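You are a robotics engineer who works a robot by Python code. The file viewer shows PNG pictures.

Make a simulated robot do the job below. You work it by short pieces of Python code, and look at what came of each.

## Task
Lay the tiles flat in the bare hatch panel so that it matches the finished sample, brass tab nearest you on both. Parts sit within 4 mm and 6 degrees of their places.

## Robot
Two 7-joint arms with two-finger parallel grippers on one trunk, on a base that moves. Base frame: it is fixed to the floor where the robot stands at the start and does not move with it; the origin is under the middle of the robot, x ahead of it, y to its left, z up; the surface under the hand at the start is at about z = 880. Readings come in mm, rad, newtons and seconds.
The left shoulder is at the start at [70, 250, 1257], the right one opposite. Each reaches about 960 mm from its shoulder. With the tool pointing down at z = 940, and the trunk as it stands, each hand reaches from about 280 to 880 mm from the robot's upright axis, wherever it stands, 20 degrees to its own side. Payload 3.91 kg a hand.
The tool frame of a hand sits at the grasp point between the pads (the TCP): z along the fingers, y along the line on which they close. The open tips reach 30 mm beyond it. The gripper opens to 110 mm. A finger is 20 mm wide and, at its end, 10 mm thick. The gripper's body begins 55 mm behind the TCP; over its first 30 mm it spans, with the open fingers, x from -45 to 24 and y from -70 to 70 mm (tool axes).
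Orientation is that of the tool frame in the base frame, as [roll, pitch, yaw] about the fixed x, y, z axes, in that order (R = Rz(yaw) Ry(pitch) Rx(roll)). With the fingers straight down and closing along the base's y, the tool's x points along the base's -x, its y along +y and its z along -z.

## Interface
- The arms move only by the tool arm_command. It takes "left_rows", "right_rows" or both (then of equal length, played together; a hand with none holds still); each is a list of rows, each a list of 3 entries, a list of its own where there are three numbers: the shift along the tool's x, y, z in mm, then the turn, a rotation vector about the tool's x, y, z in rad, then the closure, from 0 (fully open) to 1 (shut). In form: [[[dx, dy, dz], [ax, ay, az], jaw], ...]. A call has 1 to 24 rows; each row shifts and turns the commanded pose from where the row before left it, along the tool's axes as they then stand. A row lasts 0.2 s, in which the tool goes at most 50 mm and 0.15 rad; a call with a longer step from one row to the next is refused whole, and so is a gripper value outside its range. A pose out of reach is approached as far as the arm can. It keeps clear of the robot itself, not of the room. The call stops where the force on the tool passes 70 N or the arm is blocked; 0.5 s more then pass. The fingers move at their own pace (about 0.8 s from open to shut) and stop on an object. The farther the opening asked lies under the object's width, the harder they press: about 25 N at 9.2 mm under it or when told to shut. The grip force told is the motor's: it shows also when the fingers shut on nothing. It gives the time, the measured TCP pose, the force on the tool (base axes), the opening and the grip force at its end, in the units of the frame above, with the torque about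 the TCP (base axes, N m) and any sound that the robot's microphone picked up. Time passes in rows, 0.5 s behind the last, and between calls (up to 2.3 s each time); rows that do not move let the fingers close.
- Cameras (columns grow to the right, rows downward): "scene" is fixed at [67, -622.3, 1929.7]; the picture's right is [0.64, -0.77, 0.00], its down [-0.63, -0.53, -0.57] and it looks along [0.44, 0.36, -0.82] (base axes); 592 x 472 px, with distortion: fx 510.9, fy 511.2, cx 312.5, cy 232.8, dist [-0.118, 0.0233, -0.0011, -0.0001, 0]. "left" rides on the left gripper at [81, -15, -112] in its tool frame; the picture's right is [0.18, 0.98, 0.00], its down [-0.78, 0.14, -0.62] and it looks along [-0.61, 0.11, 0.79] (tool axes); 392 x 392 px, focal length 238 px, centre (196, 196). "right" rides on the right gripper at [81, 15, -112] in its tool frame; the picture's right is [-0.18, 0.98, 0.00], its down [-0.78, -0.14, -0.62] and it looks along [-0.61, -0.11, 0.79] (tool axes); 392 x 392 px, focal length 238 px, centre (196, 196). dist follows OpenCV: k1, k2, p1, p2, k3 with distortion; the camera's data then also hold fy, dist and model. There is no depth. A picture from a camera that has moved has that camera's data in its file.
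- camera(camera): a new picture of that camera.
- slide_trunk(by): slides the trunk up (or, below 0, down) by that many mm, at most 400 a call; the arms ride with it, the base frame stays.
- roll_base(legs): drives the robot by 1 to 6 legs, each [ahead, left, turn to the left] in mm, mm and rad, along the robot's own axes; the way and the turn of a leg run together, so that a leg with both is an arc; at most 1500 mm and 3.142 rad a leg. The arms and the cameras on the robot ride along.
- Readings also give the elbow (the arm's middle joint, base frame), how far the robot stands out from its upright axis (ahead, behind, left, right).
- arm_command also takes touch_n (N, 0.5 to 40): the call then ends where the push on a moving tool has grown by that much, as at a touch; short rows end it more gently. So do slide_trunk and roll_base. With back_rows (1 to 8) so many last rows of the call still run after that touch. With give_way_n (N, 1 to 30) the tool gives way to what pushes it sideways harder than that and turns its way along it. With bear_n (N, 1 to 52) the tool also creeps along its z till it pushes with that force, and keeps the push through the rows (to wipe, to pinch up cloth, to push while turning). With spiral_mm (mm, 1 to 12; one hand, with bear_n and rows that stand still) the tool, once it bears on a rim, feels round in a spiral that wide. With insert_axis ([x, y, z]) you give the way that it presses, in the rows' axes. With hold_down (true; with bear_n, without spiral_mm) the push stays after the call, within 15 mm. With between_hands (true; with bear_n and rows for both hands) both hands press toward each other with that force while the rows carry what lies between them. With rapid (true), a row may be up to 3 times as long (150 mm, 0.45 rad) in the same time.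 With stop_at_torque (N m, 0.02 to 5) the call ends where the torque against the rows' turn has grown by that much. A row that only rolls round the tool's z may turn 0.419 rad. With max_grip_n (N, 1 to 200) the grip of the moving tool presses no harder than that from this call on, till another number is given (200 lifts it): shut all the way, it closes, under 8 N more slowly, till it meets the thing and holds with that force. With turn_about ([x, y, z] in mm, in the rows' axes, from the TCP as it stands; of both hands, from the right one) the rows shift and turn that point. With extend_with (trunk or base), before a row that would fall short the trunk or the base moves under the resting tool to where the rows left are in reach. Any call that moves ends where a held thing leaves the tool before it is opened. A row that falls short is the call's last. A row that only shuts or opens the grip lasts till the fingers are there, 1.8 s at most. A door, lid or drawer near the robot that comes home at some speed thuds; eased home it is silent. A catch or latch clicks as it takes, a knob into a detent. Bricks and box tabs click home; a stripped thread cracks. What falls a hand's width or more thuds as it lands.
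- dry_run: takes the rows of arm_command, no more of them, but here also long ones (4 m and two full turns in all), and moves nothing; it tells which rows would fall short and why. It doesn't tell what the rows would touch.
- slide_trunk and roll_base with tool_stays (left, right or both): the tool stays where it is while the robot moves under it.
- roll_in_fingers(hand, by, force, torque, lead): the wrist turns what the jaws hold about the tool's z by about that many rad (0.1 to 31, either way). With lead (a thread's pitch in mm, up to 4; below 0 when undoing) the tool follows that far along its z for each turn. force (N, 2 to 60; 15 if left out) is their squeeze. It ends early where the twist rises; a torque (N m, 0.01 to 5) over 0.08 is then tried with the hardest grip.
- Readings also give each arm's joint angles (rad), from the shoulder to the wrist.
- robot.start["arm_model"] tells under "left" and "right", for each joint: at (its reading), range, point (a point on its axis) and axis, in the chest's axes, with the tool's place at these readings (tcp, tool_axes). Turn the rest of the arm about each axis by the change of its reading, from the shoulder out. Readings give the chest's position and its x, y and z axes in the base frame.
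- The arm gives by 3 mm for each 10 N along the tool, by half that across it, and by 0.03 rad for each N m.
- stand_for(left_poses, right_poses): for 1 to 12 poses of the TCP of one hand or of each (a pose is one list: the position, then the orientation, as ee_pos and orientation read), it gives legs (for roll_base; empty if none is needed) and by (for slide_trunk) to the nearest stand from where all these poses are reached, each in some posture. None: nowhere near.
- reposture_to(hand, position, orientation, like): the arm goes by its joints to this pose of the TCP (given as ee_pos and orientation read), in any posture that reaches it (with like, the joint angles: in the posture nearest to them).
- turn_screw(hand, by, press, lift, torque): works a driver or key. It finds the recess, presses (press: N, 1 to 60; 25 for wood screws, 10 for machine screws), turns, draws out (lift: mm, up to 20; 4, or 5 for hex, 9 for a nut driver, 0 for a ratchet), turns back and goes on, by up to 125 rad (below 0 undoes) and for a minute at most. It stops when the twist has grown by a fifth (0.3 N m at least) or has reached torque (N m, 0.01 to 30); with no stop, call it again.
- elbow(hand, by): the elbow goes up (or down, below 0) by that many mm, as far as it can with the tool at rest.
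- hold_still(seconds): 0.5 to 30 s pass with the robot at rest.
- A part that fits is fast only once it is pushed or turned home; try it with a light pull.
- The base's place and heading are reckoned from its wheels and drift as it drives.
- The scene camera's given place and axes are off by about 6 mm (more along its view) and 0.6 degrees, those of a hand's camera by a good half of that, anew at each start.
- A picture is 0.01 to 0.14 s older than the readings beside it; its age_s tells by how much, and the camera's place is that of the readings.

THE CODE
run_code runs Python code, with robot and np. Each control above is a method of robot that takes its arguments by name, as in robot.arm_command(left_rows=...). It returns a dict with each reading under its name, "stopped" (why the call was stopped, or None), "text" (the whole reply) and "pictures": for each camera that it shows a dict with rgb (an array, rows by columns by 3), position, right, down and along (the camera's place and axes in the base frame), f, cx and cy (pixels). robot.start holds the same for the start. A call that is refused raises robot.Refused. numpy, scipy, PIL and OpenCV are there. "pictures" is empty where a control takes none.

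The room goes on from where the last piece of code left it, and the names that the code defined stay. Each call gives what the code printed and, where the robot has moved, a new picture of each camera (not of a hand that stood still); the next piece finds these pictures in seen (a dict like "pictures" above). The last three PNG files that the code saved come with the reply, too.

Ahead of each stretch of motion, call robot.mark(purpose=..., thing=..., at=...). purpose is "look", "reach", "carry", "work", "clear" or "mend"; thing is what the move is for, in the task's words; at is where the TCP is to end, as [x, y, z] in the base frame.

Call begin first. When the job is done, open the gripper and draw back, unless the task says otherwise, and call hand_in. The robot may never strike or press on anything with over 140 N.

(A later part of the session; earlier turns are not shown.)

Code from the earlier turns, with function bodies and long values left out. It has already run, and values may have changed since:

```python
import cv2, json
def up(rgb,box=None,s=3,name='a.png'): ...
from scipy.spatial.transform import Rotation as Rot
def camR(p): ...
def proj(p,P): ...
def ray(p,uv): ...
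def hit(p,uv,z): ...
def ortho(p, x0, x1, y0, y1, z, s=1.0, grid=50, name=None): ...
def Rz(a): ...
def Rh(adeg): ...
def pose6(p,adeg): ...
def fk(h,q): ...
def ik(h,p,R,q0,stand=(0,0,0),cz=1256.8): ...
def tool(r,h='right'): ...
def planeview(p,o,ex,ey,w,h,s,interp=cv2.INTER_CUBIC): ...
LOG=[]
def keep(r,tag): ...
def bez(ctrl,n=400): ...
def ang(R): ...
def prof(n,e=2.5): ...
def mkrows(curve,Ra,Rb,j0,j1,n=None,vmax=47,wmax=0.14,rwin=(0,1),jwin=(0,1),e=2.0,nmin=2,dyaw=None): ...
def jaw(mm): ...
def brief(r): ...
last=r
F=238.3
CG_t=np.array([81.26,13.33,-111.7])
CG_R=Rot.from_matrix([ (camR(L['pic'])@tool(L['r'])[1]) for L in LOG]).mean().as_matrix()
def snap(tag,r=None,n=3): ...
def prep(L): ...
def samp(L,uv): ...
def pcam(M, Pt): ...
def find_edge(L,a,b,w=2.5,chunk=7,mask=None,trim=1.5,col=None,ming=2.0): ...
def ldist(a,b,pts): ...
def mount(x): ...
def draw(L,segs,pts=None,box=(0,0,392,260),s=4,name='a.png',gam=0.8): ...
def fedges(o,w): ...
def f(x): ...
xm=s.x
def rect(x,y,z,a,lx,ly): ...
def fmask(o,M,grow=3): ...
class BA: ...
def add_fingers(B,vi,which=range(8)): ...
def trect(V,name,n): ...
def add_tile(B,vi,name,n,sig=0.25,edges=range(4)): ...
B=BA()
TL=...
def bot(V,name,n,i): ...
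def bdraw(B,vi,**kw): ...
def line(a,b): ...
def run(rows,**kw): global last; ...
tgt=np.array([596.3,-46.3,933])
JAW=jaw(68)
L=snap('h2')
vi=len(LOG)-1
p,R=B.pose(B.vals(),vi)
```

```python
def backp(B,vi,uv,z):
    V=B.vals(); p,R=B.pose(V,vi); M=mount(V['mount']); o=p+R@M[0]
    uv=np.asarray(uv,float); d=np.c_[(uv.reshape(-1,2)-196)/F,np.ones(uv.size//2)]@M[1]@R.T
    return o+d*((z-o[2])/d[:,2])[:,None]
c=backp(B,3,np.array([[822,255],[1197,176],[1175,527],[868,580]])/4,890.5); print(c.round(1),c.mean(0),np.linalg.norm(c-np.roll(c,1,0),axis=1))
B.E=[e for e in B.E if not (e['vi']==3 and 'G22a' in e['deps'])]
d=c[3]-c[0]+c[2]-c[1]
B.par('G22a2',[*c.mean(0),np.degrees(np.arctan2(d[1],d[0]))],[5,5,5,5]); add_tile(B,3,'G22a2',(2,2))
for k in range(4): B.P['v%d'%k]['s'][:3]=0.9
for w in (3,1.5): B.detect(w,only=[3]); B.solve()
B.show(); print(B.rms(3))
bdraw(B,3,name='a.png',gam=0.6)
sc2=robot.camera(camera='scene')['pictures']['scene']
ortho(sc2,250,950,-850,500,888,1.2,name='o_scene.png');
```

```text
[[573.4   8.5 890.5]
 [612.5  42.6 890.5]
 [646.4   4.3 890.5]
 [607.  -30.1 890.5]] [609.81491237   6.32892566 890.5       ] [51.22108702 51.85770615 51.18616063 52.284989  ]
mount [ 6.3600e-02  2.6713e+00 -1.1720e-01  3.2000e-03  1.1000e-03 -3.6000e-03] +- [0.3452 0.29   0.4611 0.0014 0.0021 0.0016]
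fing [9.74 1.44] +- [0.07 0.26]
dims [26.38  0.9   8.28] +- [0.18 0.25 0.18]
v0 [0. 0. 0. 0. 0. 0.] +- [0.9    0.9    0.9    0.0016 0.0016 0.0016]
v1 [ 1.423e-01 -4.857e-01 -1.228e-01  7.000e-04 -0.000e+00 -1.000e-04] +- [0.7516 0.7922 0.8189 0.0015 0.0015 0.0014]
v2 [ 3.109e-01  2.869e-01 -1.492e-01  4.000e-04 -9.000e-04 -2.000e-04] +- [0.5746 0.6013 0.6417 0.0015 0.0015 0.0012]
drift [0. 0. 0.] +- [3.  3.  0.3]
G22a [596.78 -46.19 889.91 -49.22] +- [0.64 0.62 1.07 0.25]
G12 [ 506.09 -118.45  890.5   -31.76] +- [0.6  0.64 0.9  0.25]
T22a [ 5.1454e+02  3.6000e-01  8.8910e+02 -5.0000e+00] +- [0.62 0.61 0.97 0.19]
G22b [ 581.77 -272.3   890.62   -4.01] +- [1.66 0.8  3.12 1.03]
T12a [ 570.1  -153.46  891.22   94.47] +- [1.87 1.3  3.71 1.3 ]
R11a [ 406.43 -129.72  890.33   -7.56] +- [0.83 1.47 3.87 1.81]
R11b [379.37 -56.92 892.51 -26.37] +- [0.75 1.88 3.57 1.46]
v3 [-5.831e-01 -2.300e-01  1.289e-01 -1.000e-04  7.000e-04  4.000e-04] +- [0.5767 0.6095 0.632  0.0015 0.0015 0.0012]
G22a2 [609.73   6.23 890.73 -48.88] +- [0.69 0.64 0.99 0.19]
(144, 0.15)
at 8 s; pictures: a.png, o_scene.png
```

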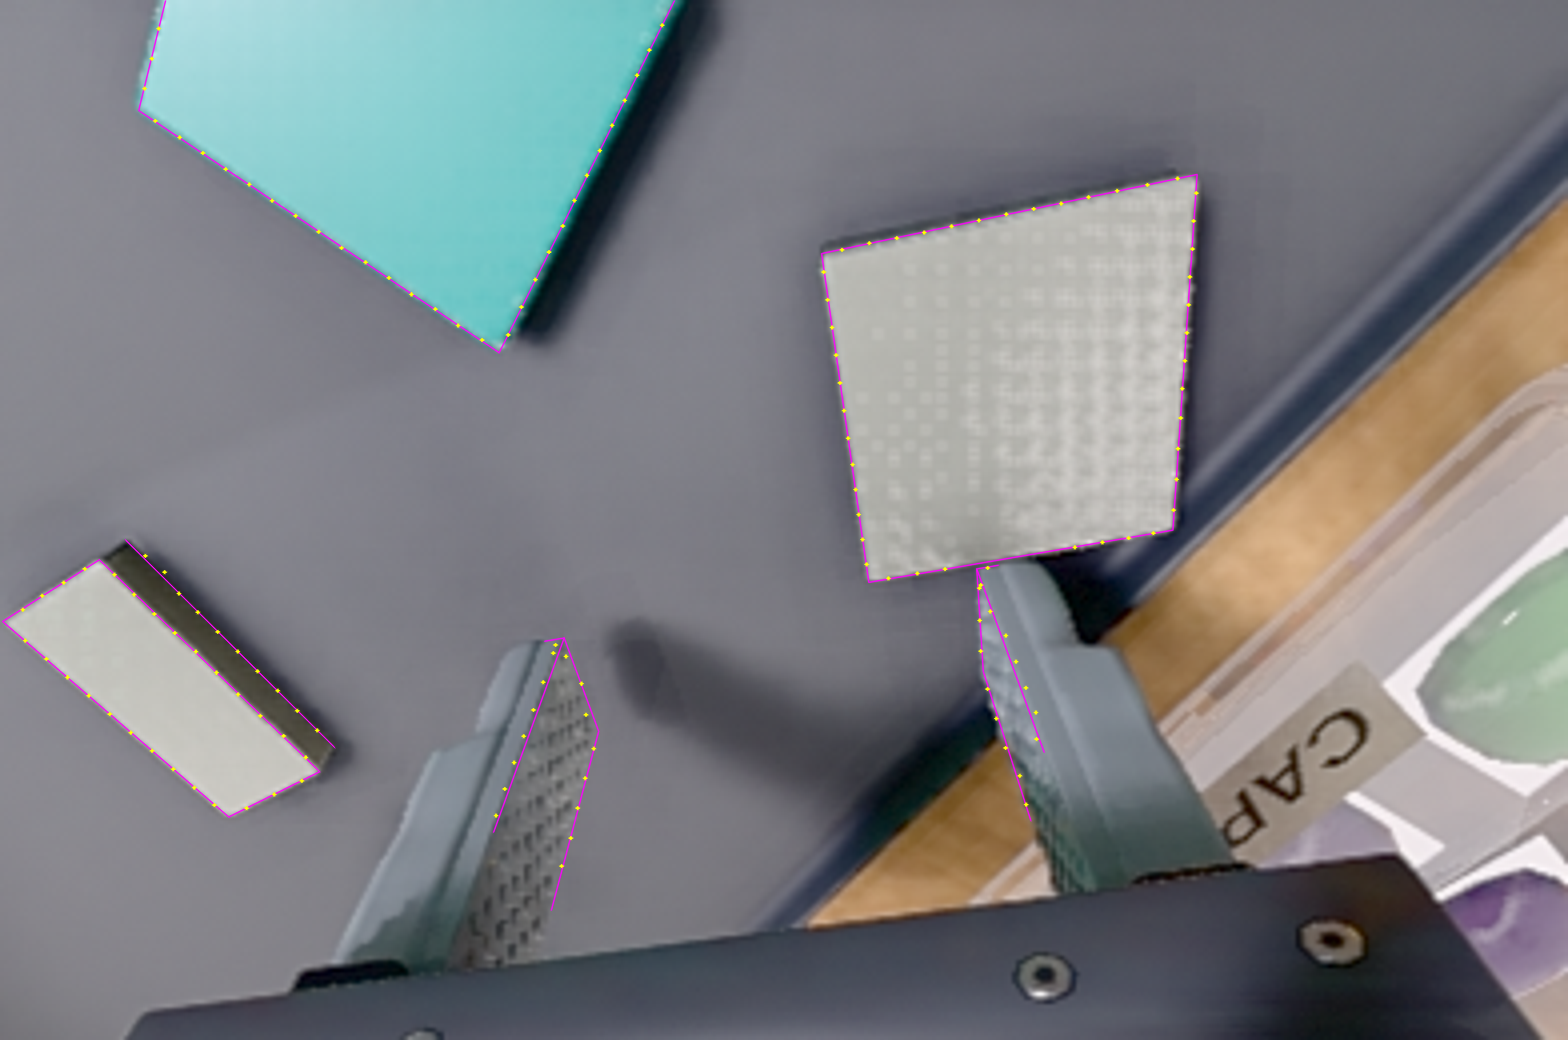

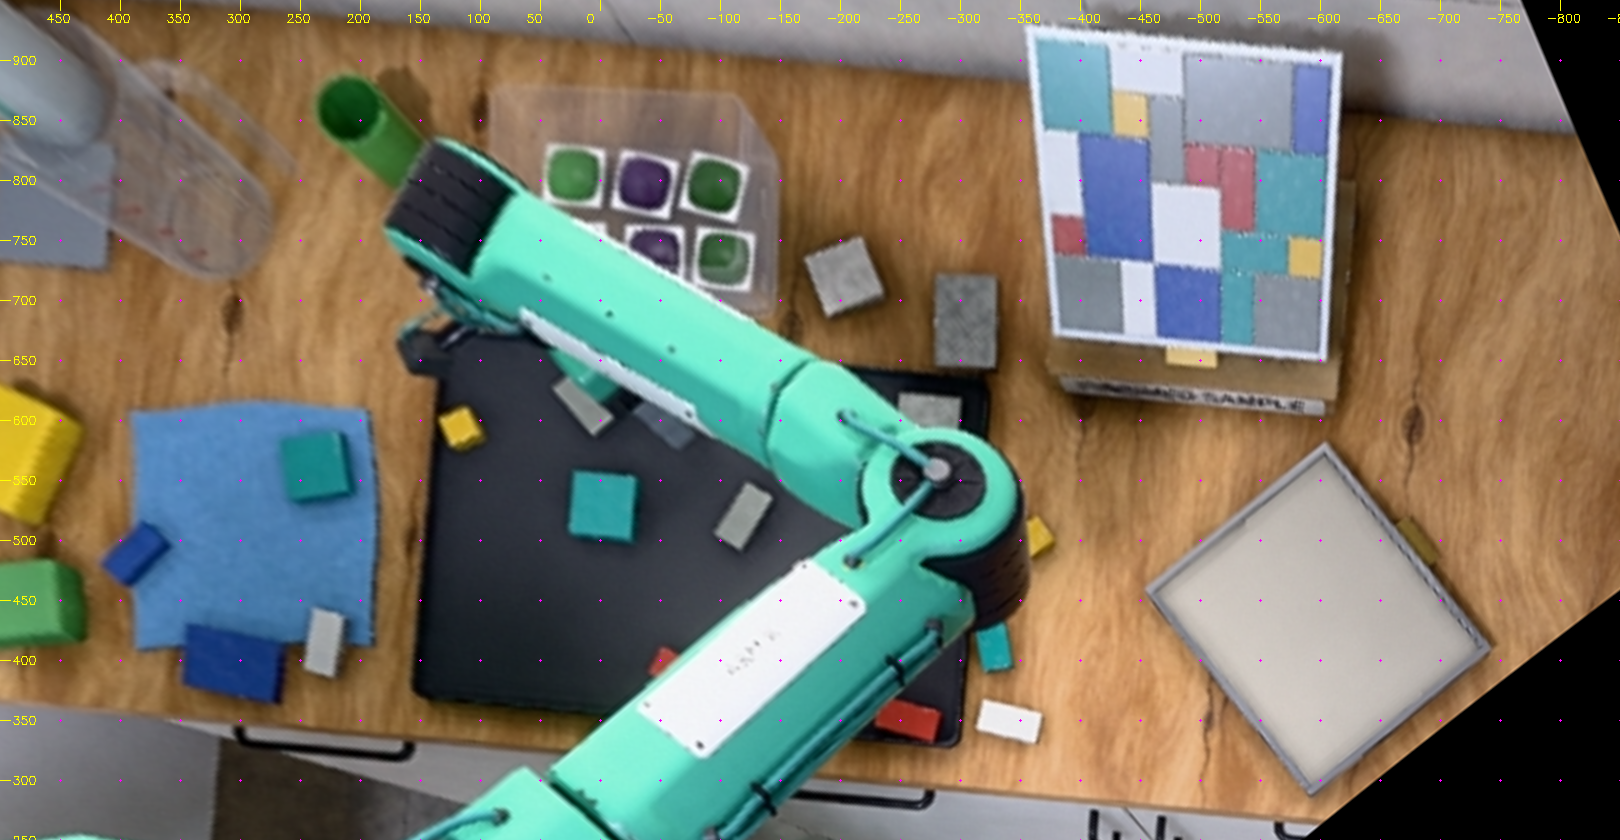

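```python
import copy
B2=copy.copy(B); B2.P=copy.deepcopy(B.P); B2.E=list(B.E)
B2.par('rim',[649,0.095,886],[5,0.05,10])
def rimseg(V,y0,y1): r=V['rim']; return [[r[0]+r[1]*y0,y0,r[2]],[r[0]+r[1]*y1,y1,r[2]]]
B2.edge(1,lambda V:rimseg(V,-260,-130),['rim'],col=[-1,-0.6,-0.3]); B2.edge(1,lambda V:rimseg(V,30,110),['rim'],col=[-1,-0.6,-0.3])
B2.edge(2,lambda V:rimseg(V,-130,80),['rim'],col=[-1,-0.6,-0.3]); B2.edge(3,lambda V:rimseg(V,-80,60),['rim'],col=[-1,-0.6,-0.3])
for w in (5,3,1.5): B2.detect(w,only=[1,2,3]) if False else None
new=B2.E[-4:]
for w in (5,3,1.5):
    V=B2.vals()
    for e in new:
        a,b=B2.seg(V,e); e['pts'],e['st']=find_edge(LOG[e['vi']],a,b,w=w,mask=LOG[e['vi']]['mask'],col=e['kw']['col'])
    B2.solve()
B2.show(['rim']); print([ (len(e['pts']),e['st'].mean().round(1)) for e in new])
bdraw(B2,3,name='a.png',box=(190,20,392,240),s=5,gam=0.5); bdraw(B2,1,name='b.png',box=(150,90,392,200),s=6,gam=0.5);
```

```text
rim [6.4629e+02 9.0000e-02 8.8612e+02] +- [1.21 0.   2.11]
[(8, np.float64(49.7)), (2, np.float64(23.4)), (33, np.float64(25.8)), (21, np.float64(20.0))]
at 8 s; pictures: a.png, b.png
```

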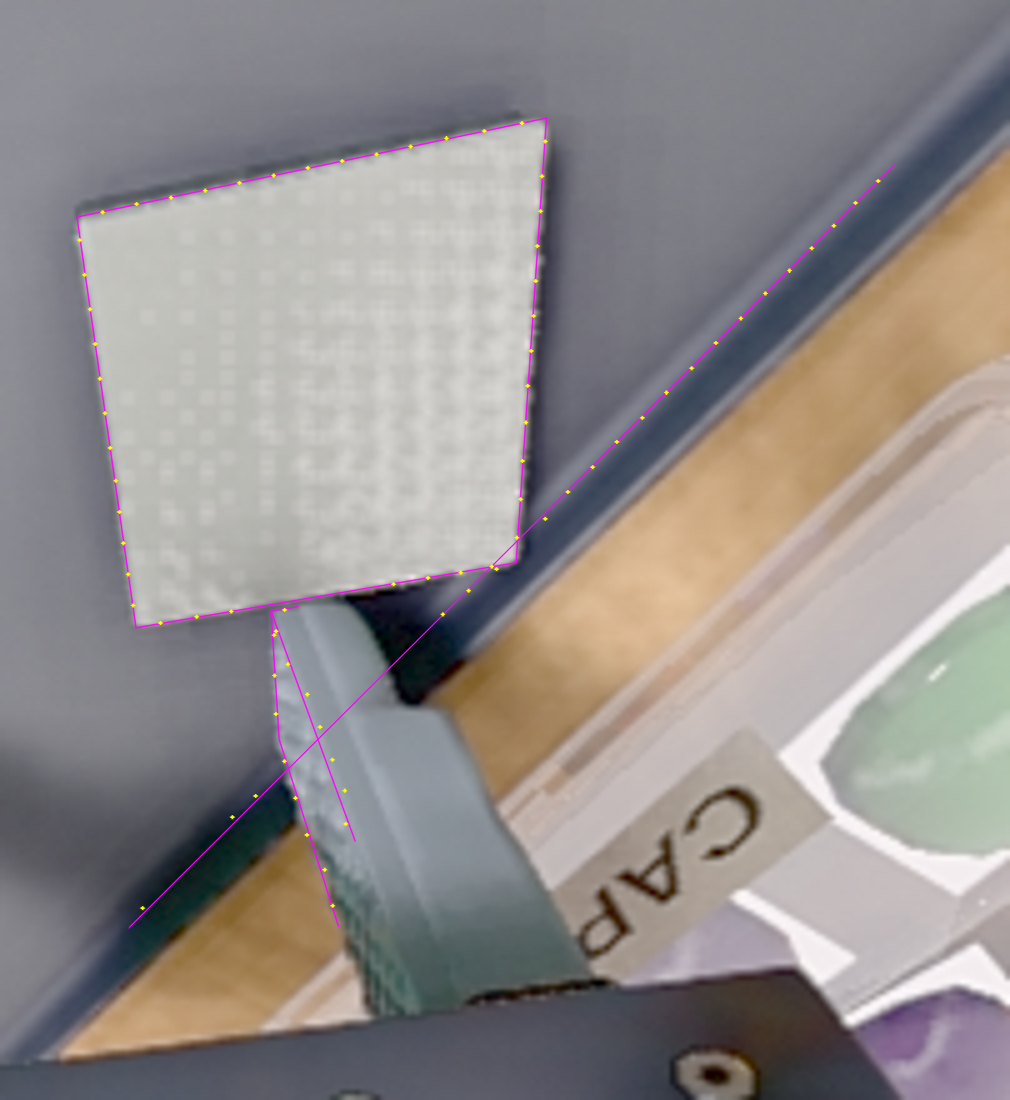

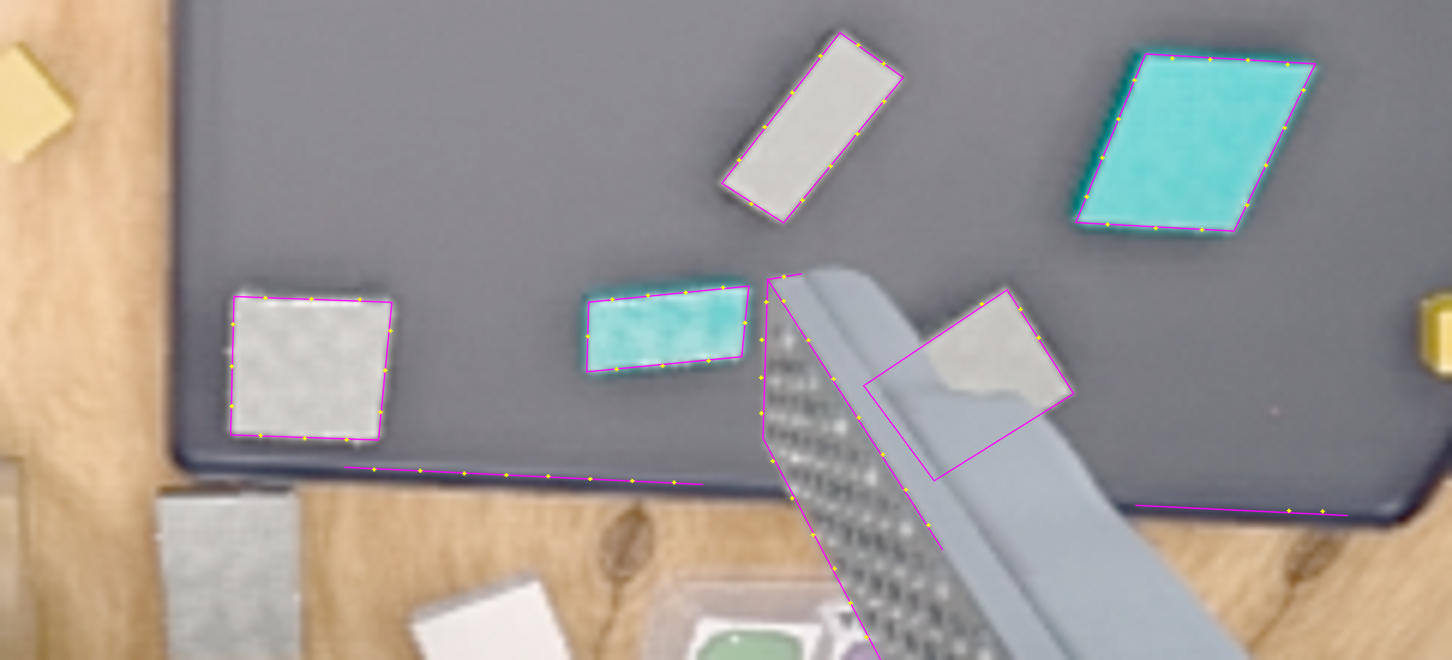

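```python
B2.P['rim']['v']=np.array([653,0.09,886.]); B2.P['rim']['m']=np.array([653,0.09,886.])
for w in (4,2,1.5):
    V=B2.vals()
    for e in new:
        a,b=B2.seg(V,e); e['pts'],e['st']=find_edge(LOG[e['vi']],a,b,w=w,mask=LOG[e['vi']]['mask'],col=[1,0.2,-0.8])
    B2.solve()
B2.show(['rim','G22a2']); print([ (len(e['pts']),e['st'].mean().round(1)) for e in new])
bdraw(B2,3,name='a.png',box=(190,20,392,240),s=5,gam=0.5);
```

```text
rim [6.5204e+02 9.0000e-02 8.9069e+02] +- [1.24 0.   2.04]
G22a2 [609.51   6.02 890.79 -48.89] +- [0.67 0.64 0.98 0.19]
[(8, np.float64(41.9)), (1, np.float64(24.6)), (32, np.float64(19.8)), (25, np.float64(27.3))]
at 8 s; pictures: a.png
```

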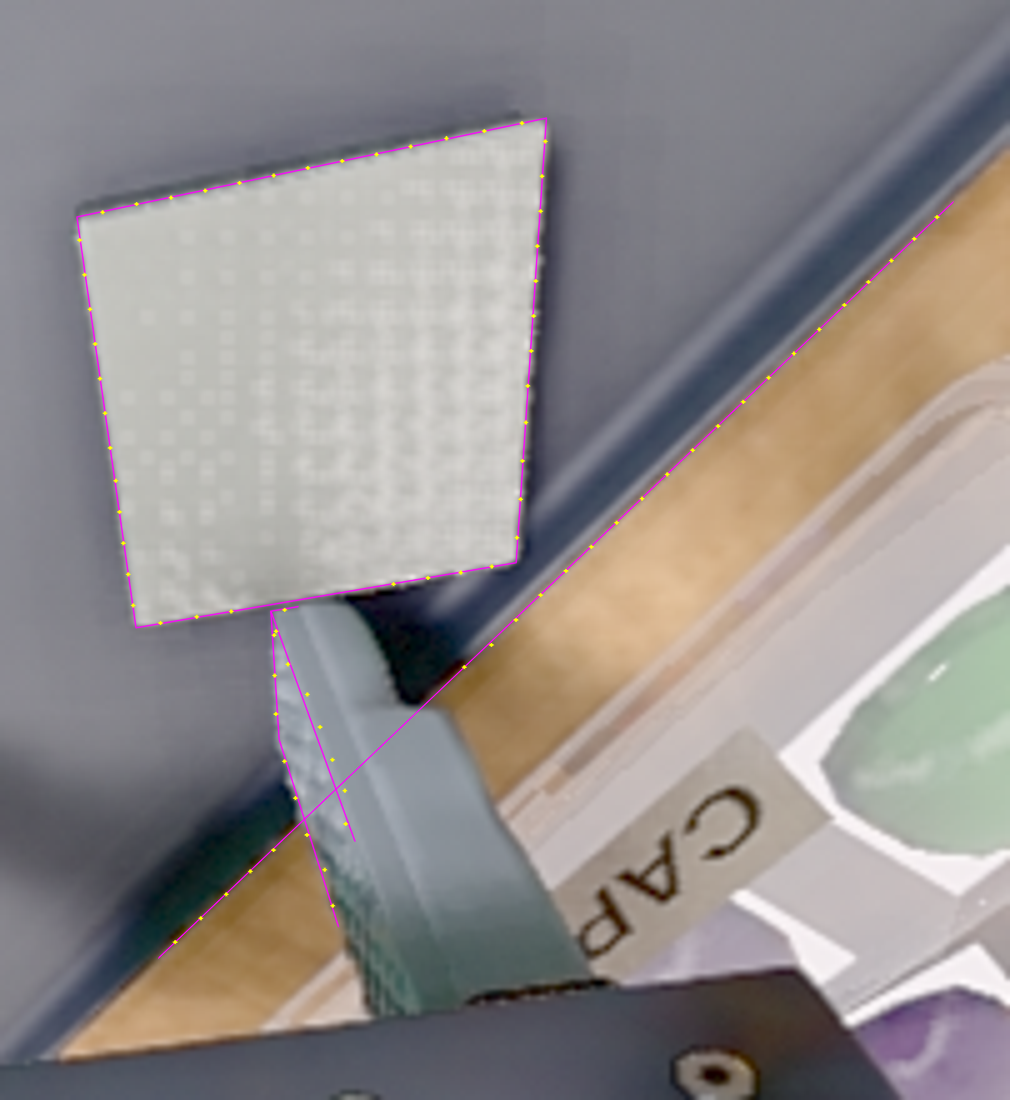

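```python
p,R=B.pose(B.vals(),3); t=B.P['G22a2']['v']
tgt=np.array([t[0],t[1],t[2]+30+8])
robot.mark(purpose='reach',thing='grey square tile',at=[609.7,6.2,917])
run(mkrows(bez([p,[(p[0]+tgt[0])/2,(p[1]+tgt[1])/2,p[2]+2],tgt]),R,Rh(t[3]),JAW,jaw(60),n=4)); JAW=jaw(60)
L=snap('h3'); vi=len(LOG)-1; print(L['p1'],L['p2'],ang(L['R']))
B.view(vi,sp=0.9); add_fingers(B,vi,which=[0,1,3,7])
add_tile(B,vi,'G22a2',(2,2))
for k in ('G12','T22a'): add_tile(B,vi,k,TL[k][1])
B.edge(vi,lambda V:bot(V,'G22a2',(2,2),3),['G22a2','dims'],w=1.5,trim=3)
for w in (4,2,1.5): B.detect(w,only=[vi]); B.solve()
B.show(['mount','fing','dims','G22a2','G12','T22a','v%d'%vi]); print(B.rms(vi)); p,R=B.pose(B.vals(),vi); print(p,ang(R),(B.P['G22a2']['v'][:3]-p)@R)
bdraw(B,vi,name='a.png',gam=0.6);
```

```text
t 9.5 stop None p [609.1   5.3 929.9] a -49.02 tilt [ 0.49 -0.17] open 60.3 grip 0.0 F [0.5, 0.4, -1.0] q [1.112, 0.677, -1.278, 1.688, -1.922, 1.611, -1.183] chest z 1253.4
  ! right joints allow a turn about the tool's z of: [4.363, -1.745]
[609.1   5.3 929.9] [608.40238742   5.68092585 930.39467104] -49.0004143620913
mount [ 1.4740e-01  2.6499e+00 -3.4980e-01  3.5000e-03  1.0000e-03 -3.1000e-03] +- [0.3188 0.2648 0.4187 0.0013 0.0019 0.0016]
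fing [9.77 1.59] +- [0.07 0.23]
dims [26.43  0.97  8.43] +- [0.16 0.23 0.15]
G22a2 [609.6    6.24 891.41 -48.87] +- [0.57 0.52 0.83 0.16]
G12 [ 505.75 -118.5   891.38  -31.79] +- [0.52 0.61 0.78 0.23]
T22a [ 5.1423e+02  3.0000e-01  8.8952e+02 -5.2000e+00] +- [0.53 0.52 0.84 0.17]
v4 [ 3.7460e-01  5.5900e-02 -1.4564e+00 -1.6000e-03  6.0000e-04 -1.8000e-03] +- [0.5034 0.5543 0.5251 0.0013 0.0014 0.0011]
(125, 0.45)
[609.12575709   5.54637198 928.69093941] -48.89792075786624 [ 0.24227479  1.06452712 37.27109262]
at 10 s; pictures: scene, right, a.png
```

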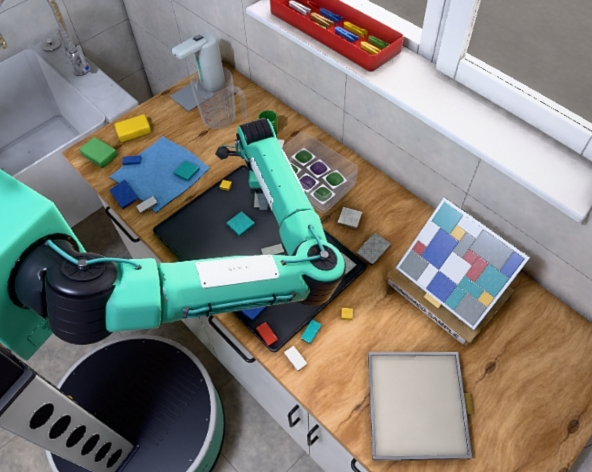

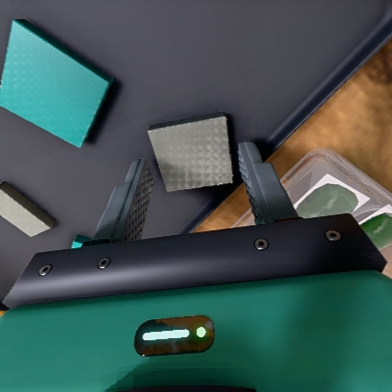

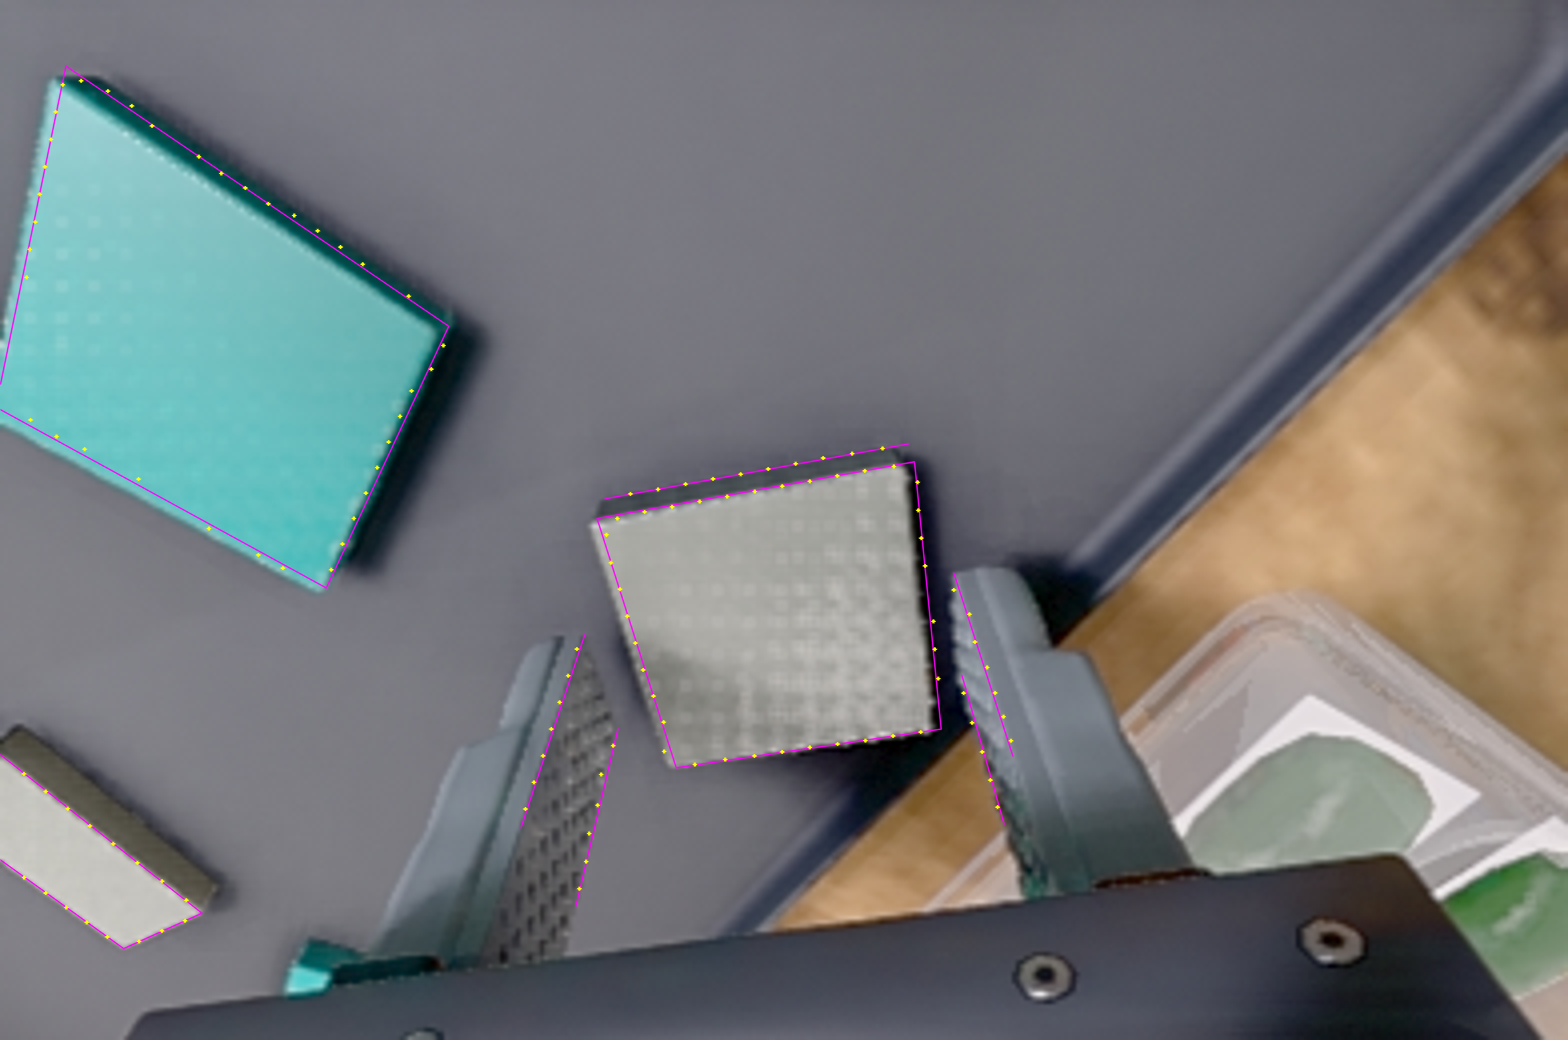

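```python
for k in range(5): B.P['v%d'%k]['s'][:]=[0.9]*3+[0.003]*3
def fit(B,only=None,sched=((5,3),(3,1.5),(2,0.6),(1.5,0.3))):
    for w,rob in sched:
        B.detect(w,only=only); B.solve(it=3,rob=rob)
for e in B.E:
    if e['frame']=='w' and 'w' not in e['kw']: e['kw']['ming']=8
B.P['v4']['v'][:]=0
fit(B,[4]); fit(B,None,((1.5,0.3),))
B.show(); print([B.rms(i) for i in range(5)]); p,R=B.pose(B.vals(),vi); print(p,ang(R),(B.P['G22a2']['v'][:3]-p)@R)
def tilt(R): return np.degrees(Rot.from_matrix(Rh(ang(R)).T@R).as_rotvec())[:2].round(2)
for i in range(5):
    L=LOG[i]; print(i,tilt(tool(L['r'])[1]),tilt(camR(L['pic']).T@CG_R),tilt(B.pose(B.vals(),i)[1]),(L['p1']-B.pose(B.vals(),i)[0]).round(1),(L['p2']-B.pose(B.vals(),i)[0]).round(1))
bdraw(B,vi,name='a.png',gam=0.6);
```

```text
mount [ 1.5050e-01  2.5838e+00 -6.9400e-02  3.5000e-03  1.9000e-03 -2.7000e-03] +- [0.3361 0.2945 0.4414 0.0014 0.0021 0.0017]
fing [9.75 1.46] +- [0.07 0.25]
dims [26.15  0.74  8.37] +- [0.17 0.24 0.17]
v0 [0. 0. 0. 0. 0. 0.] +- [0.9   0.9   0.9   0.003 0.003 0.003]
v1 [ 1.448e-01 -3.335e-01  4.390e-02  6.000e-04 -5.000e-04  2.000e-04] +- [0.7866 0.8141 0.8315 0.0022 0.0024 0.0022]
v2 [-0.1533 -0.1186 -0.1496  0.0014 -0.0013 -0.0012] +- [0.534  0.5357 0.6008 0.0026 0.0025 0.0018]
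drift [0. 0. 0.] +- [3.  3.  0.3]
G22a [596.11 -46.36 891.21 -49.1 ] +- [0.55 0.57 1.   0.27]
G12 [ 506.   -118.47  891.71  -31.7 ] +- [0.55 0.63 0.82 0.25]
T22a [ 5.1433e+02 -1.0000e-01  8.9101e+02 -4.7900e+00] +- [0.54 0.55 0.87 0.17]
G22b [ 581.5  -271.91  892.21   -3.99] +- [1.69 0.8  3.14 1.06]
T12a [ 570.23 -153.16  892.04   94.7 ] +- [1.9  1.3  3.73 1.47]
R11a [ 406.68 -129.54  890.98   -7.5 ] +- [0.8  1.48 3.86 1.82]
R11b [379.61 -56.85 893.22 -26.33] +- [0.7  1.9  3.57 1.48]
v3 [-9.511e-01 -7.937e-01  6.043e-01  3.000e-04  3.900e-03 -7.000e-04] +- [0.4969 0.4982 0.5314 0.002  0.0022 0.0017]
G22a2 [608.9    5.89 892.12 -48.81] +- [0.58 0.53 0.86 0.18]
v4 [ 8.774e-01  8.193e-01 -9.522e-01 -1.000e-04 -3.500e-03  1.600e-03] +- [0.5177 0.5623 0.5421 0.0021 0.0021 0.0018]
[(36, 0.346), (103, 0.139), (121, 0.141), (144, 0.187), (134, 0.211)]
[609.62858869   6.30980972 929.1951345 ] -49.092898983441685 [ 0.34219798 -0.52940446 37.0758198 ]
0 [-0.15  0.06] [-0.04  0.1 ] [-0.09  0.08] [-0.1  0.3 -0.2] [ 0.1 -0.3  0.2]
1 [-0.09  0.17] [-0.19  0.1 ] [-0.11  0.11] [-0.1  0.1  0.2] [-0.2  0.6 -0.3]
2 [-0.15 -0.06] [-0.16 -0.02] [-0.07 -0.11] [0.2 0.1 0.1] [0.1 0.2 0.2]
3 [-0.15 -0.06] [-0.18 -0.11] [-0.14  0.14] [-0.9  0.9 -1.5] [2.8 0.6 0.3]
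4 [ 0.49 -0.17] [0.45 0.01] [ 0.47 -0.28] [-0.5 -1.   0.7] [-1.2 -0.6  1.2]
at 10 s; pictures: a.png
```

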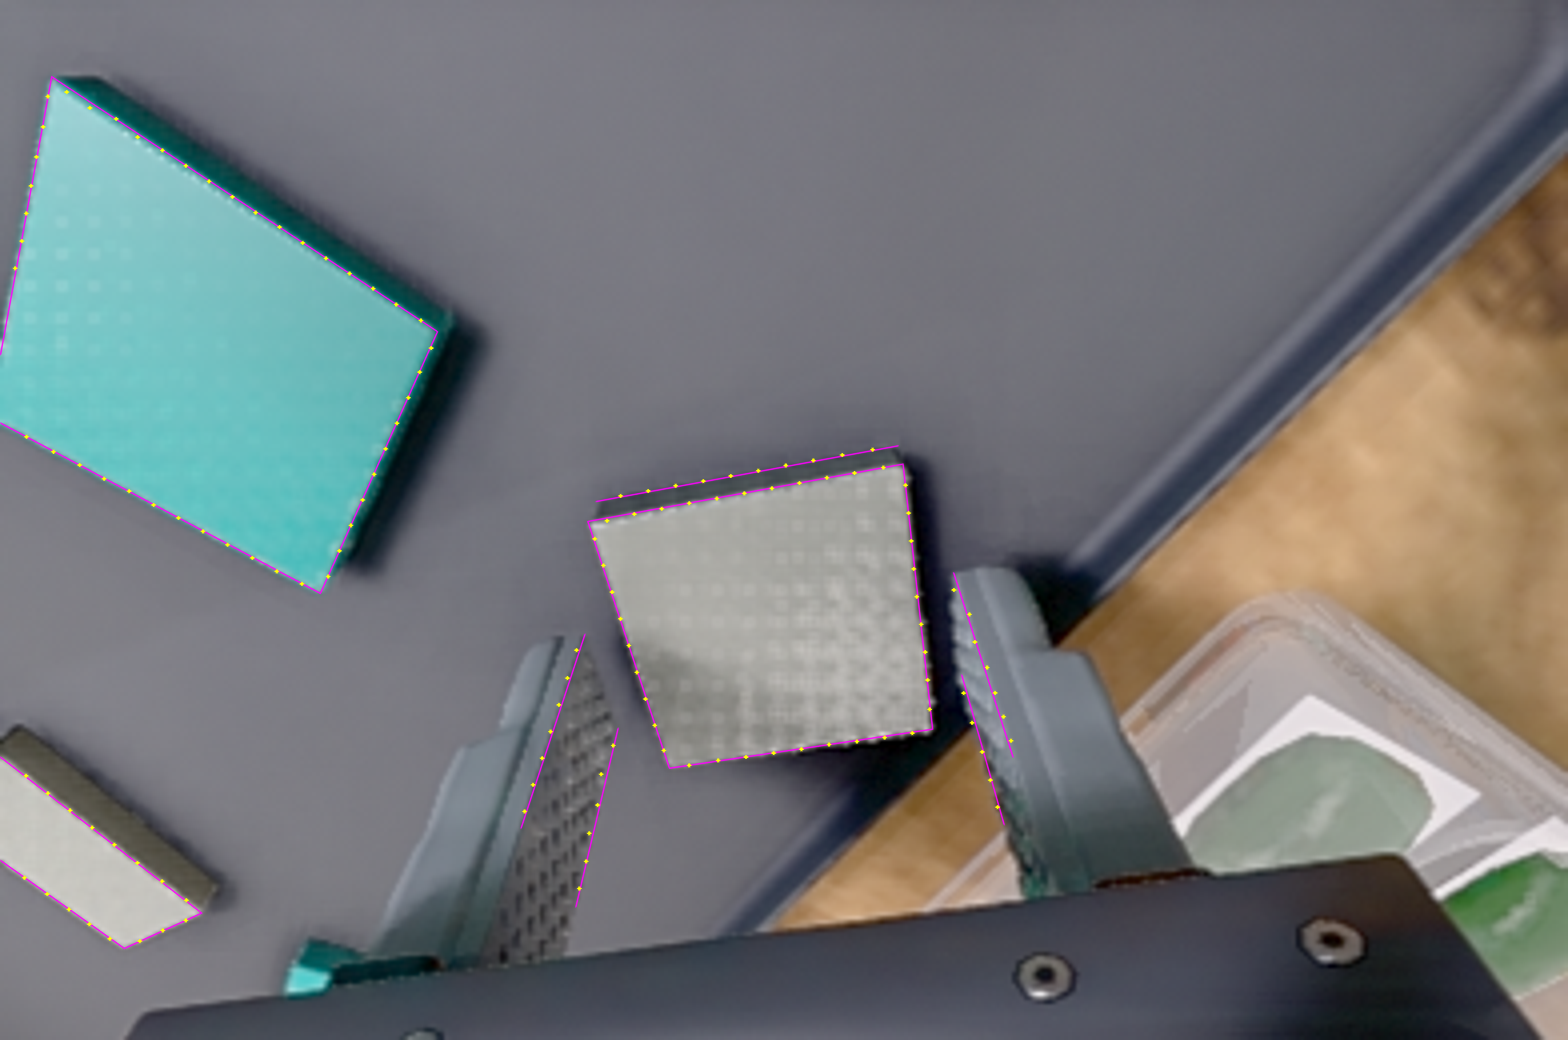

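```python
ROWS=[]
def run(rows,**kw):
    global last
    last=robot.arm_command(right_rows=rows,**kw); ROWS.append((rows,kw,len(LOG))); brief(last); return last
def rel(d,rot=(0,0,0),n=2,j=None,w=None):
    w=np.diff(prof(n,1.5)) if w is None else np.array(w)/np.sum(w)
    return [[[float(v*k) for v in d],[float(v*k) for v in np.radians(rot)],JAW if j is None else j] for k in w]
Z=[0.,0.,0.]
rows=rel([0.3,-0.5,10.9],rot=(-0.3,0.2,0),n=3); JAW=jaw(45.5); rows+=[[Z,Z,JAW]]
run(rows)
L=snap('g1'); vi=len(LOG)-1
up(L['pic']['rgb'],(120,100,290,240),8,'a.png');
```

```text
t 10.9 stop None p [608.4   5.9 917.5] a -49.08 tilt [0.21 0.4 ] open 50.7 grip 13.8 F [-0.8, 0.0, 0.1] q [1.094, 0.679, -1.281, 1.679, -1.93, 1.585, -1.19] chest z 1253.4
  ! right joints allow a turn about the tool's z of: [4.363, -1.745]
at 11 s; pictures: scene, right, a.png
```

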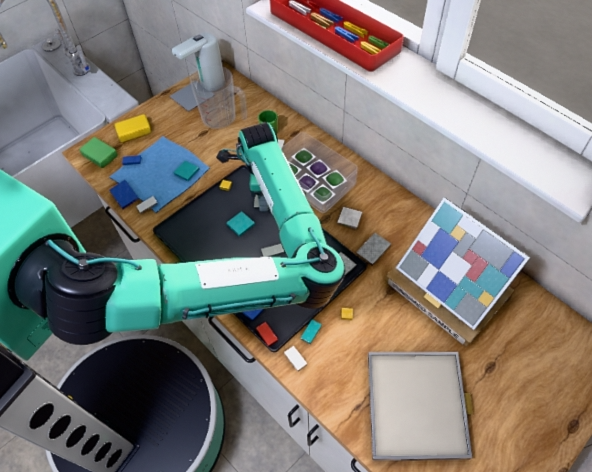

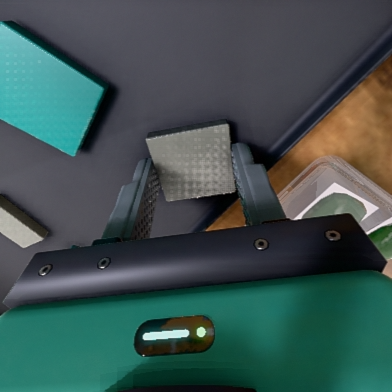

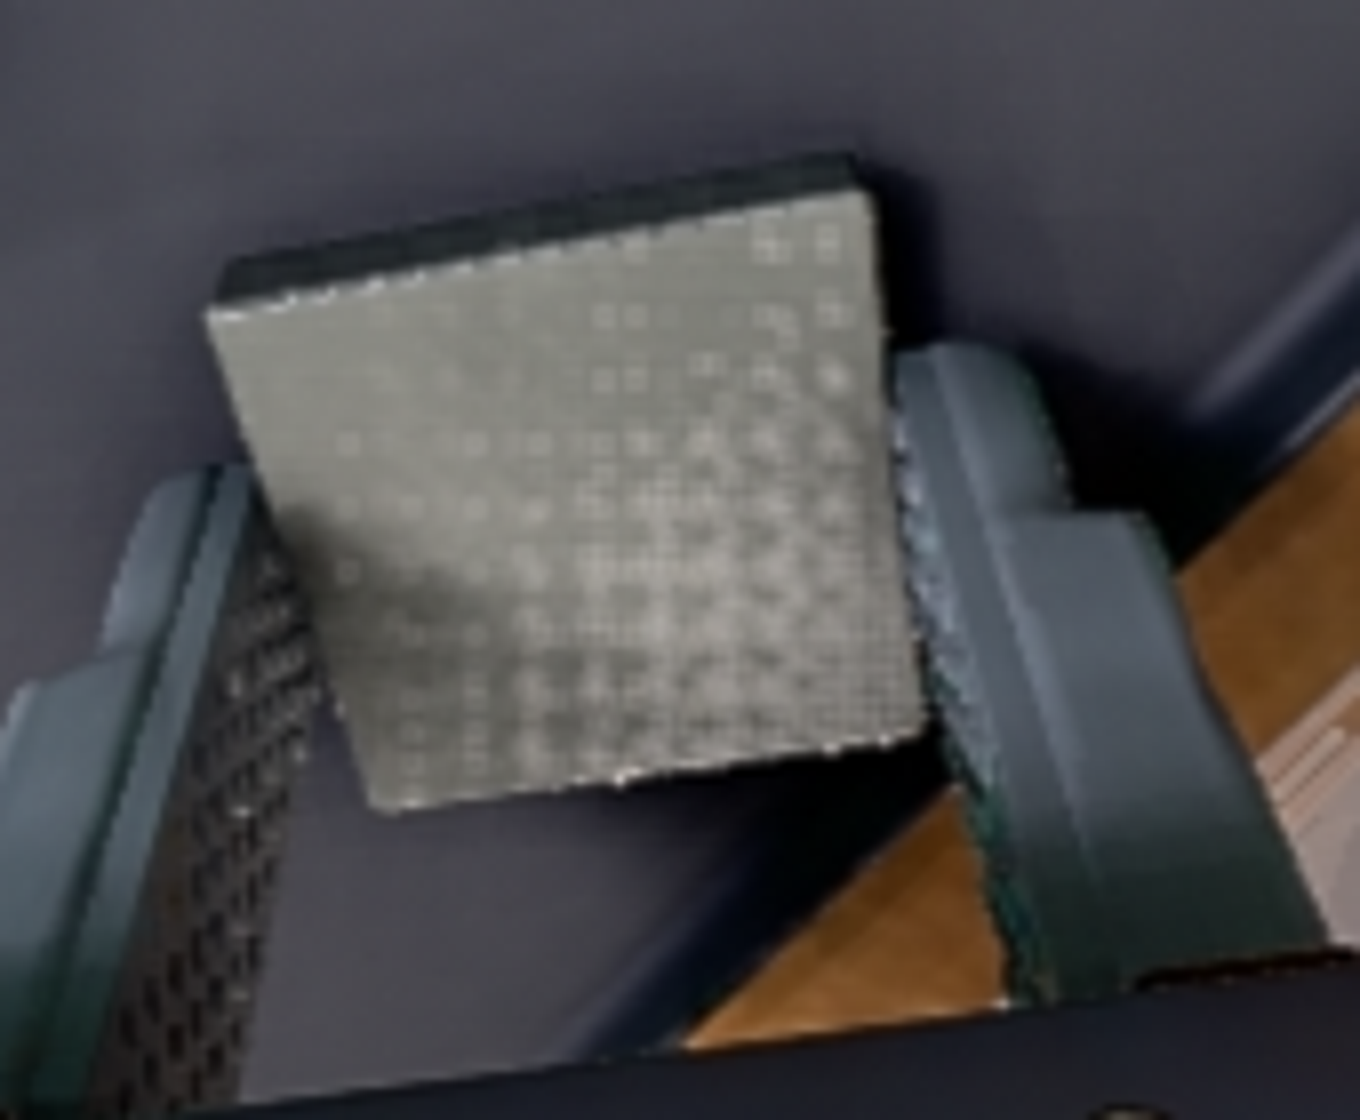

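```python
def hbox(V,name,n):
    h=V[name]; pit,gap,th=V['dims'][:3]; lx,ly=n[0]*pit-gap,n[1]*pit-gap
    R=cv2.Rodrigues(np.radians(h[3:6]))[0]
    top=np.array([[i*lx/2,j*ly/2,0] for i,j in ((-1,-1),(1,-1),(1,1),(-1,1))])
    return np.vstack([top,top+[0,0,th]])@R.T+h[:3]
def add_held(B,vi,name,n,bottom=True):
    for i in range(4): B.edge(vi,lambda V,i=i:hbox(V,name,n)[[i,(i+1)%4]],[name,'dims'],frame='t',ming=5)
    if bottom: B.edge(vi,lambda V:hbox(V,name,n)[[5,6]],[name,'dims'],frame='t',w=1.5,trim=3,sig=0.4)
B.view(vi,sp=0.9,sr=0.003); B.par('H1',[0,0,26.2,0,0,0],[3,1,3,1,1,0.5]); add_held(B,vi,'H1',(2,2))
for k in ('G12','T22a'): add_tile(B,vi,k,TL[k][1])
for e in B.E:
    if e['frame']=='w' and 'w' not in e['kw']: e['kw']['ming']=8
fit(B,[vi]); B.show(['mount','dims','H1','v%d'%vi]); print(B.rms(vi)); p,R=B.pose(B.vals(),vi); print(p,ang(R),tilt(R))
bdraw(B,vi,name='a.png',gam=0.6)
c0=backp(B,0,np.array([[375,85],[1188,775],[783,1262],[57,812]])/7+[30,0],891); print(c0.round(1),np.linalg.norm(c0-np.roll(c0,1,0),axis=1),c0.mean(0))
c1=backp(B,1,np.array([[370,322],[135,606]])/4,891); print(c1.round(1))
```

```text
mount [ 1.321e-01  2.567e+00 -2.288e-01  3.800e-03  1.200e-03 -2.800e-03] +- [0.3289 0.2854 0.4353 0.0014 0.002  0.0016]
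dims [26.11  0.68  8.45] +- [0.16 0.22 0.16]
H1 [-0.15 -0.05 25.6  -0.35 -0.14 -0.25] +- [0.37 0.13 0.65 0.55 0.34 0.23]
v5 [ 0.0674 -0.1048 -0.3016  0.     -0.0005  0.0011] +- [0.4537 0.5046 0.5743 0.0024 0.0026 0.0019]
(87, 0.151)
[609.04007239   6.09354834 918.00476433] -49.128851161516394 [0.11 0.34]
[[ 274.8 -595.9  891. ]
 [ 445.4 -454.3  891. ]
 [ 572.5 -606.4  891. ]
 [ 400.7 -748.7  891. ]] [197.99613608 221.77645011 198.25870168 223.06073898] [ 423.36057428 -601.31607862  891.        ]
[[ 443.3 -453.4  891. ]
 [ 570.9 -611.   891. ]]
at 11 s; pictures: a.png
```

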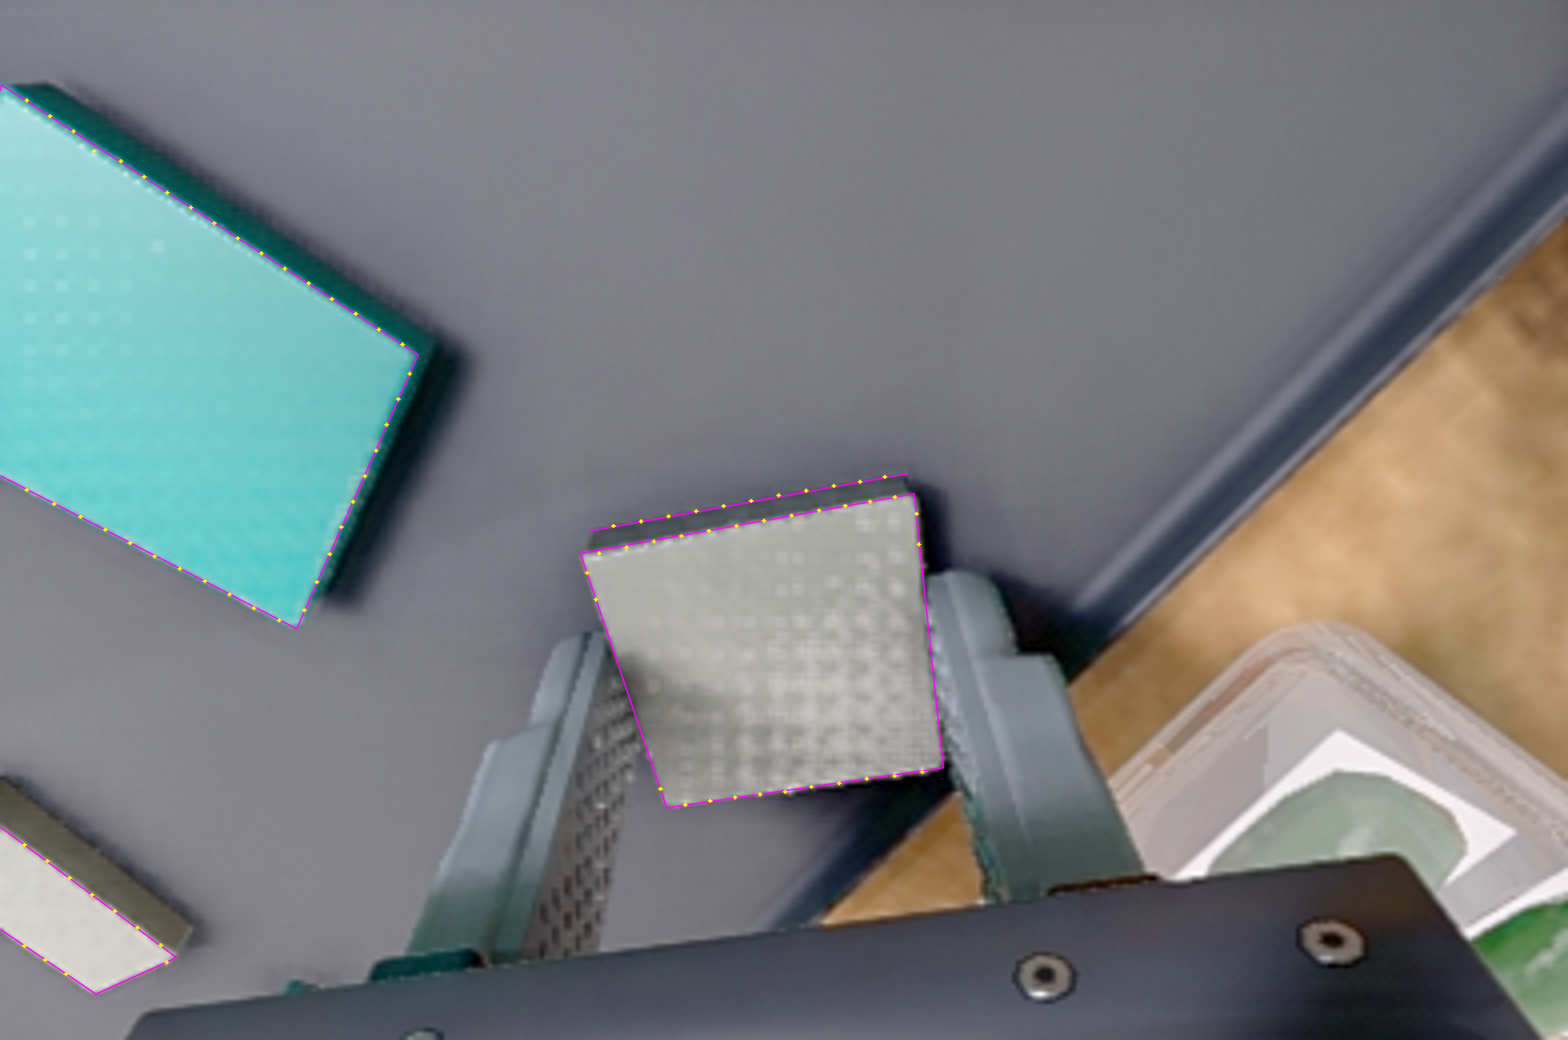

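```python
PAN=np.array([422,-602,39.7])
def p2w(u,v,PAN_=None):
    P=PAN if PAN_ is None else PAN_; a=np.radians(P[2]); return np.array([P[0]+u*np.cos(a)-v*np.sin(a),P[1]+u*np.sin(a)+v*np.cos(a)])
def arc(p0,p1,h0,h1=None):
    z=np.array([0,0,1.]); h1=h0 if h1 is None else h1; p0=np.array(p0,float); p1=np.array(p1,float)
    return bez([p0,p0+z*h0*0.5,p0+z*h0,p1+z*h1,p1+z*h1*0.5,p1])
tgt=np.r_[p2w(-76,-63),975]
rows=mkrows(arc(p,tgt,90,40),R,Rh(-140.3),JAW,JAW,rwin=(0.08,0.92)); print(len(rows))
d=robot.dry_run(right_rows=rows); print(d['text'])
if 'every row' in d['text']:
    robot.mark(purpose='carry',thing='grey square tile',at=[float(v) for v in np.r_[p2w(-78,-65),922].round(1)])
    run(rows); L=snap('p1'); vi=len(LOG)-1; print(tgt,L['p1'],L['p2'],ang(L['R']),tilt(L['R']))
    up(L['pic']['rgb'],(0,0,392,260),4,'a.png');
```

```text
19
every row is in reach
t 15.7 stop None p [ 403.5 -699.7  972.7] a -140.18 tilt [-0.09 -0.06] open 50.7 grip 13.2 F [-0.1, -0.2, -0.6] q [0.915, 1.799, -1.407, 1.225, -1.26, 1.176, -1.166] chest z 1253.5
  ! right joints allow a turn about the tool's z of: [4.189, -1.745]
[ 403.76800632 -699.0185261   975.        ] [ 403.5 -699.7  972.7] [ 404.935875   -701.78997706  973.01793288] -140.21333192319852 [-0.12 -0.05]
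at 16 s; pictures: scene, right, a.png
```

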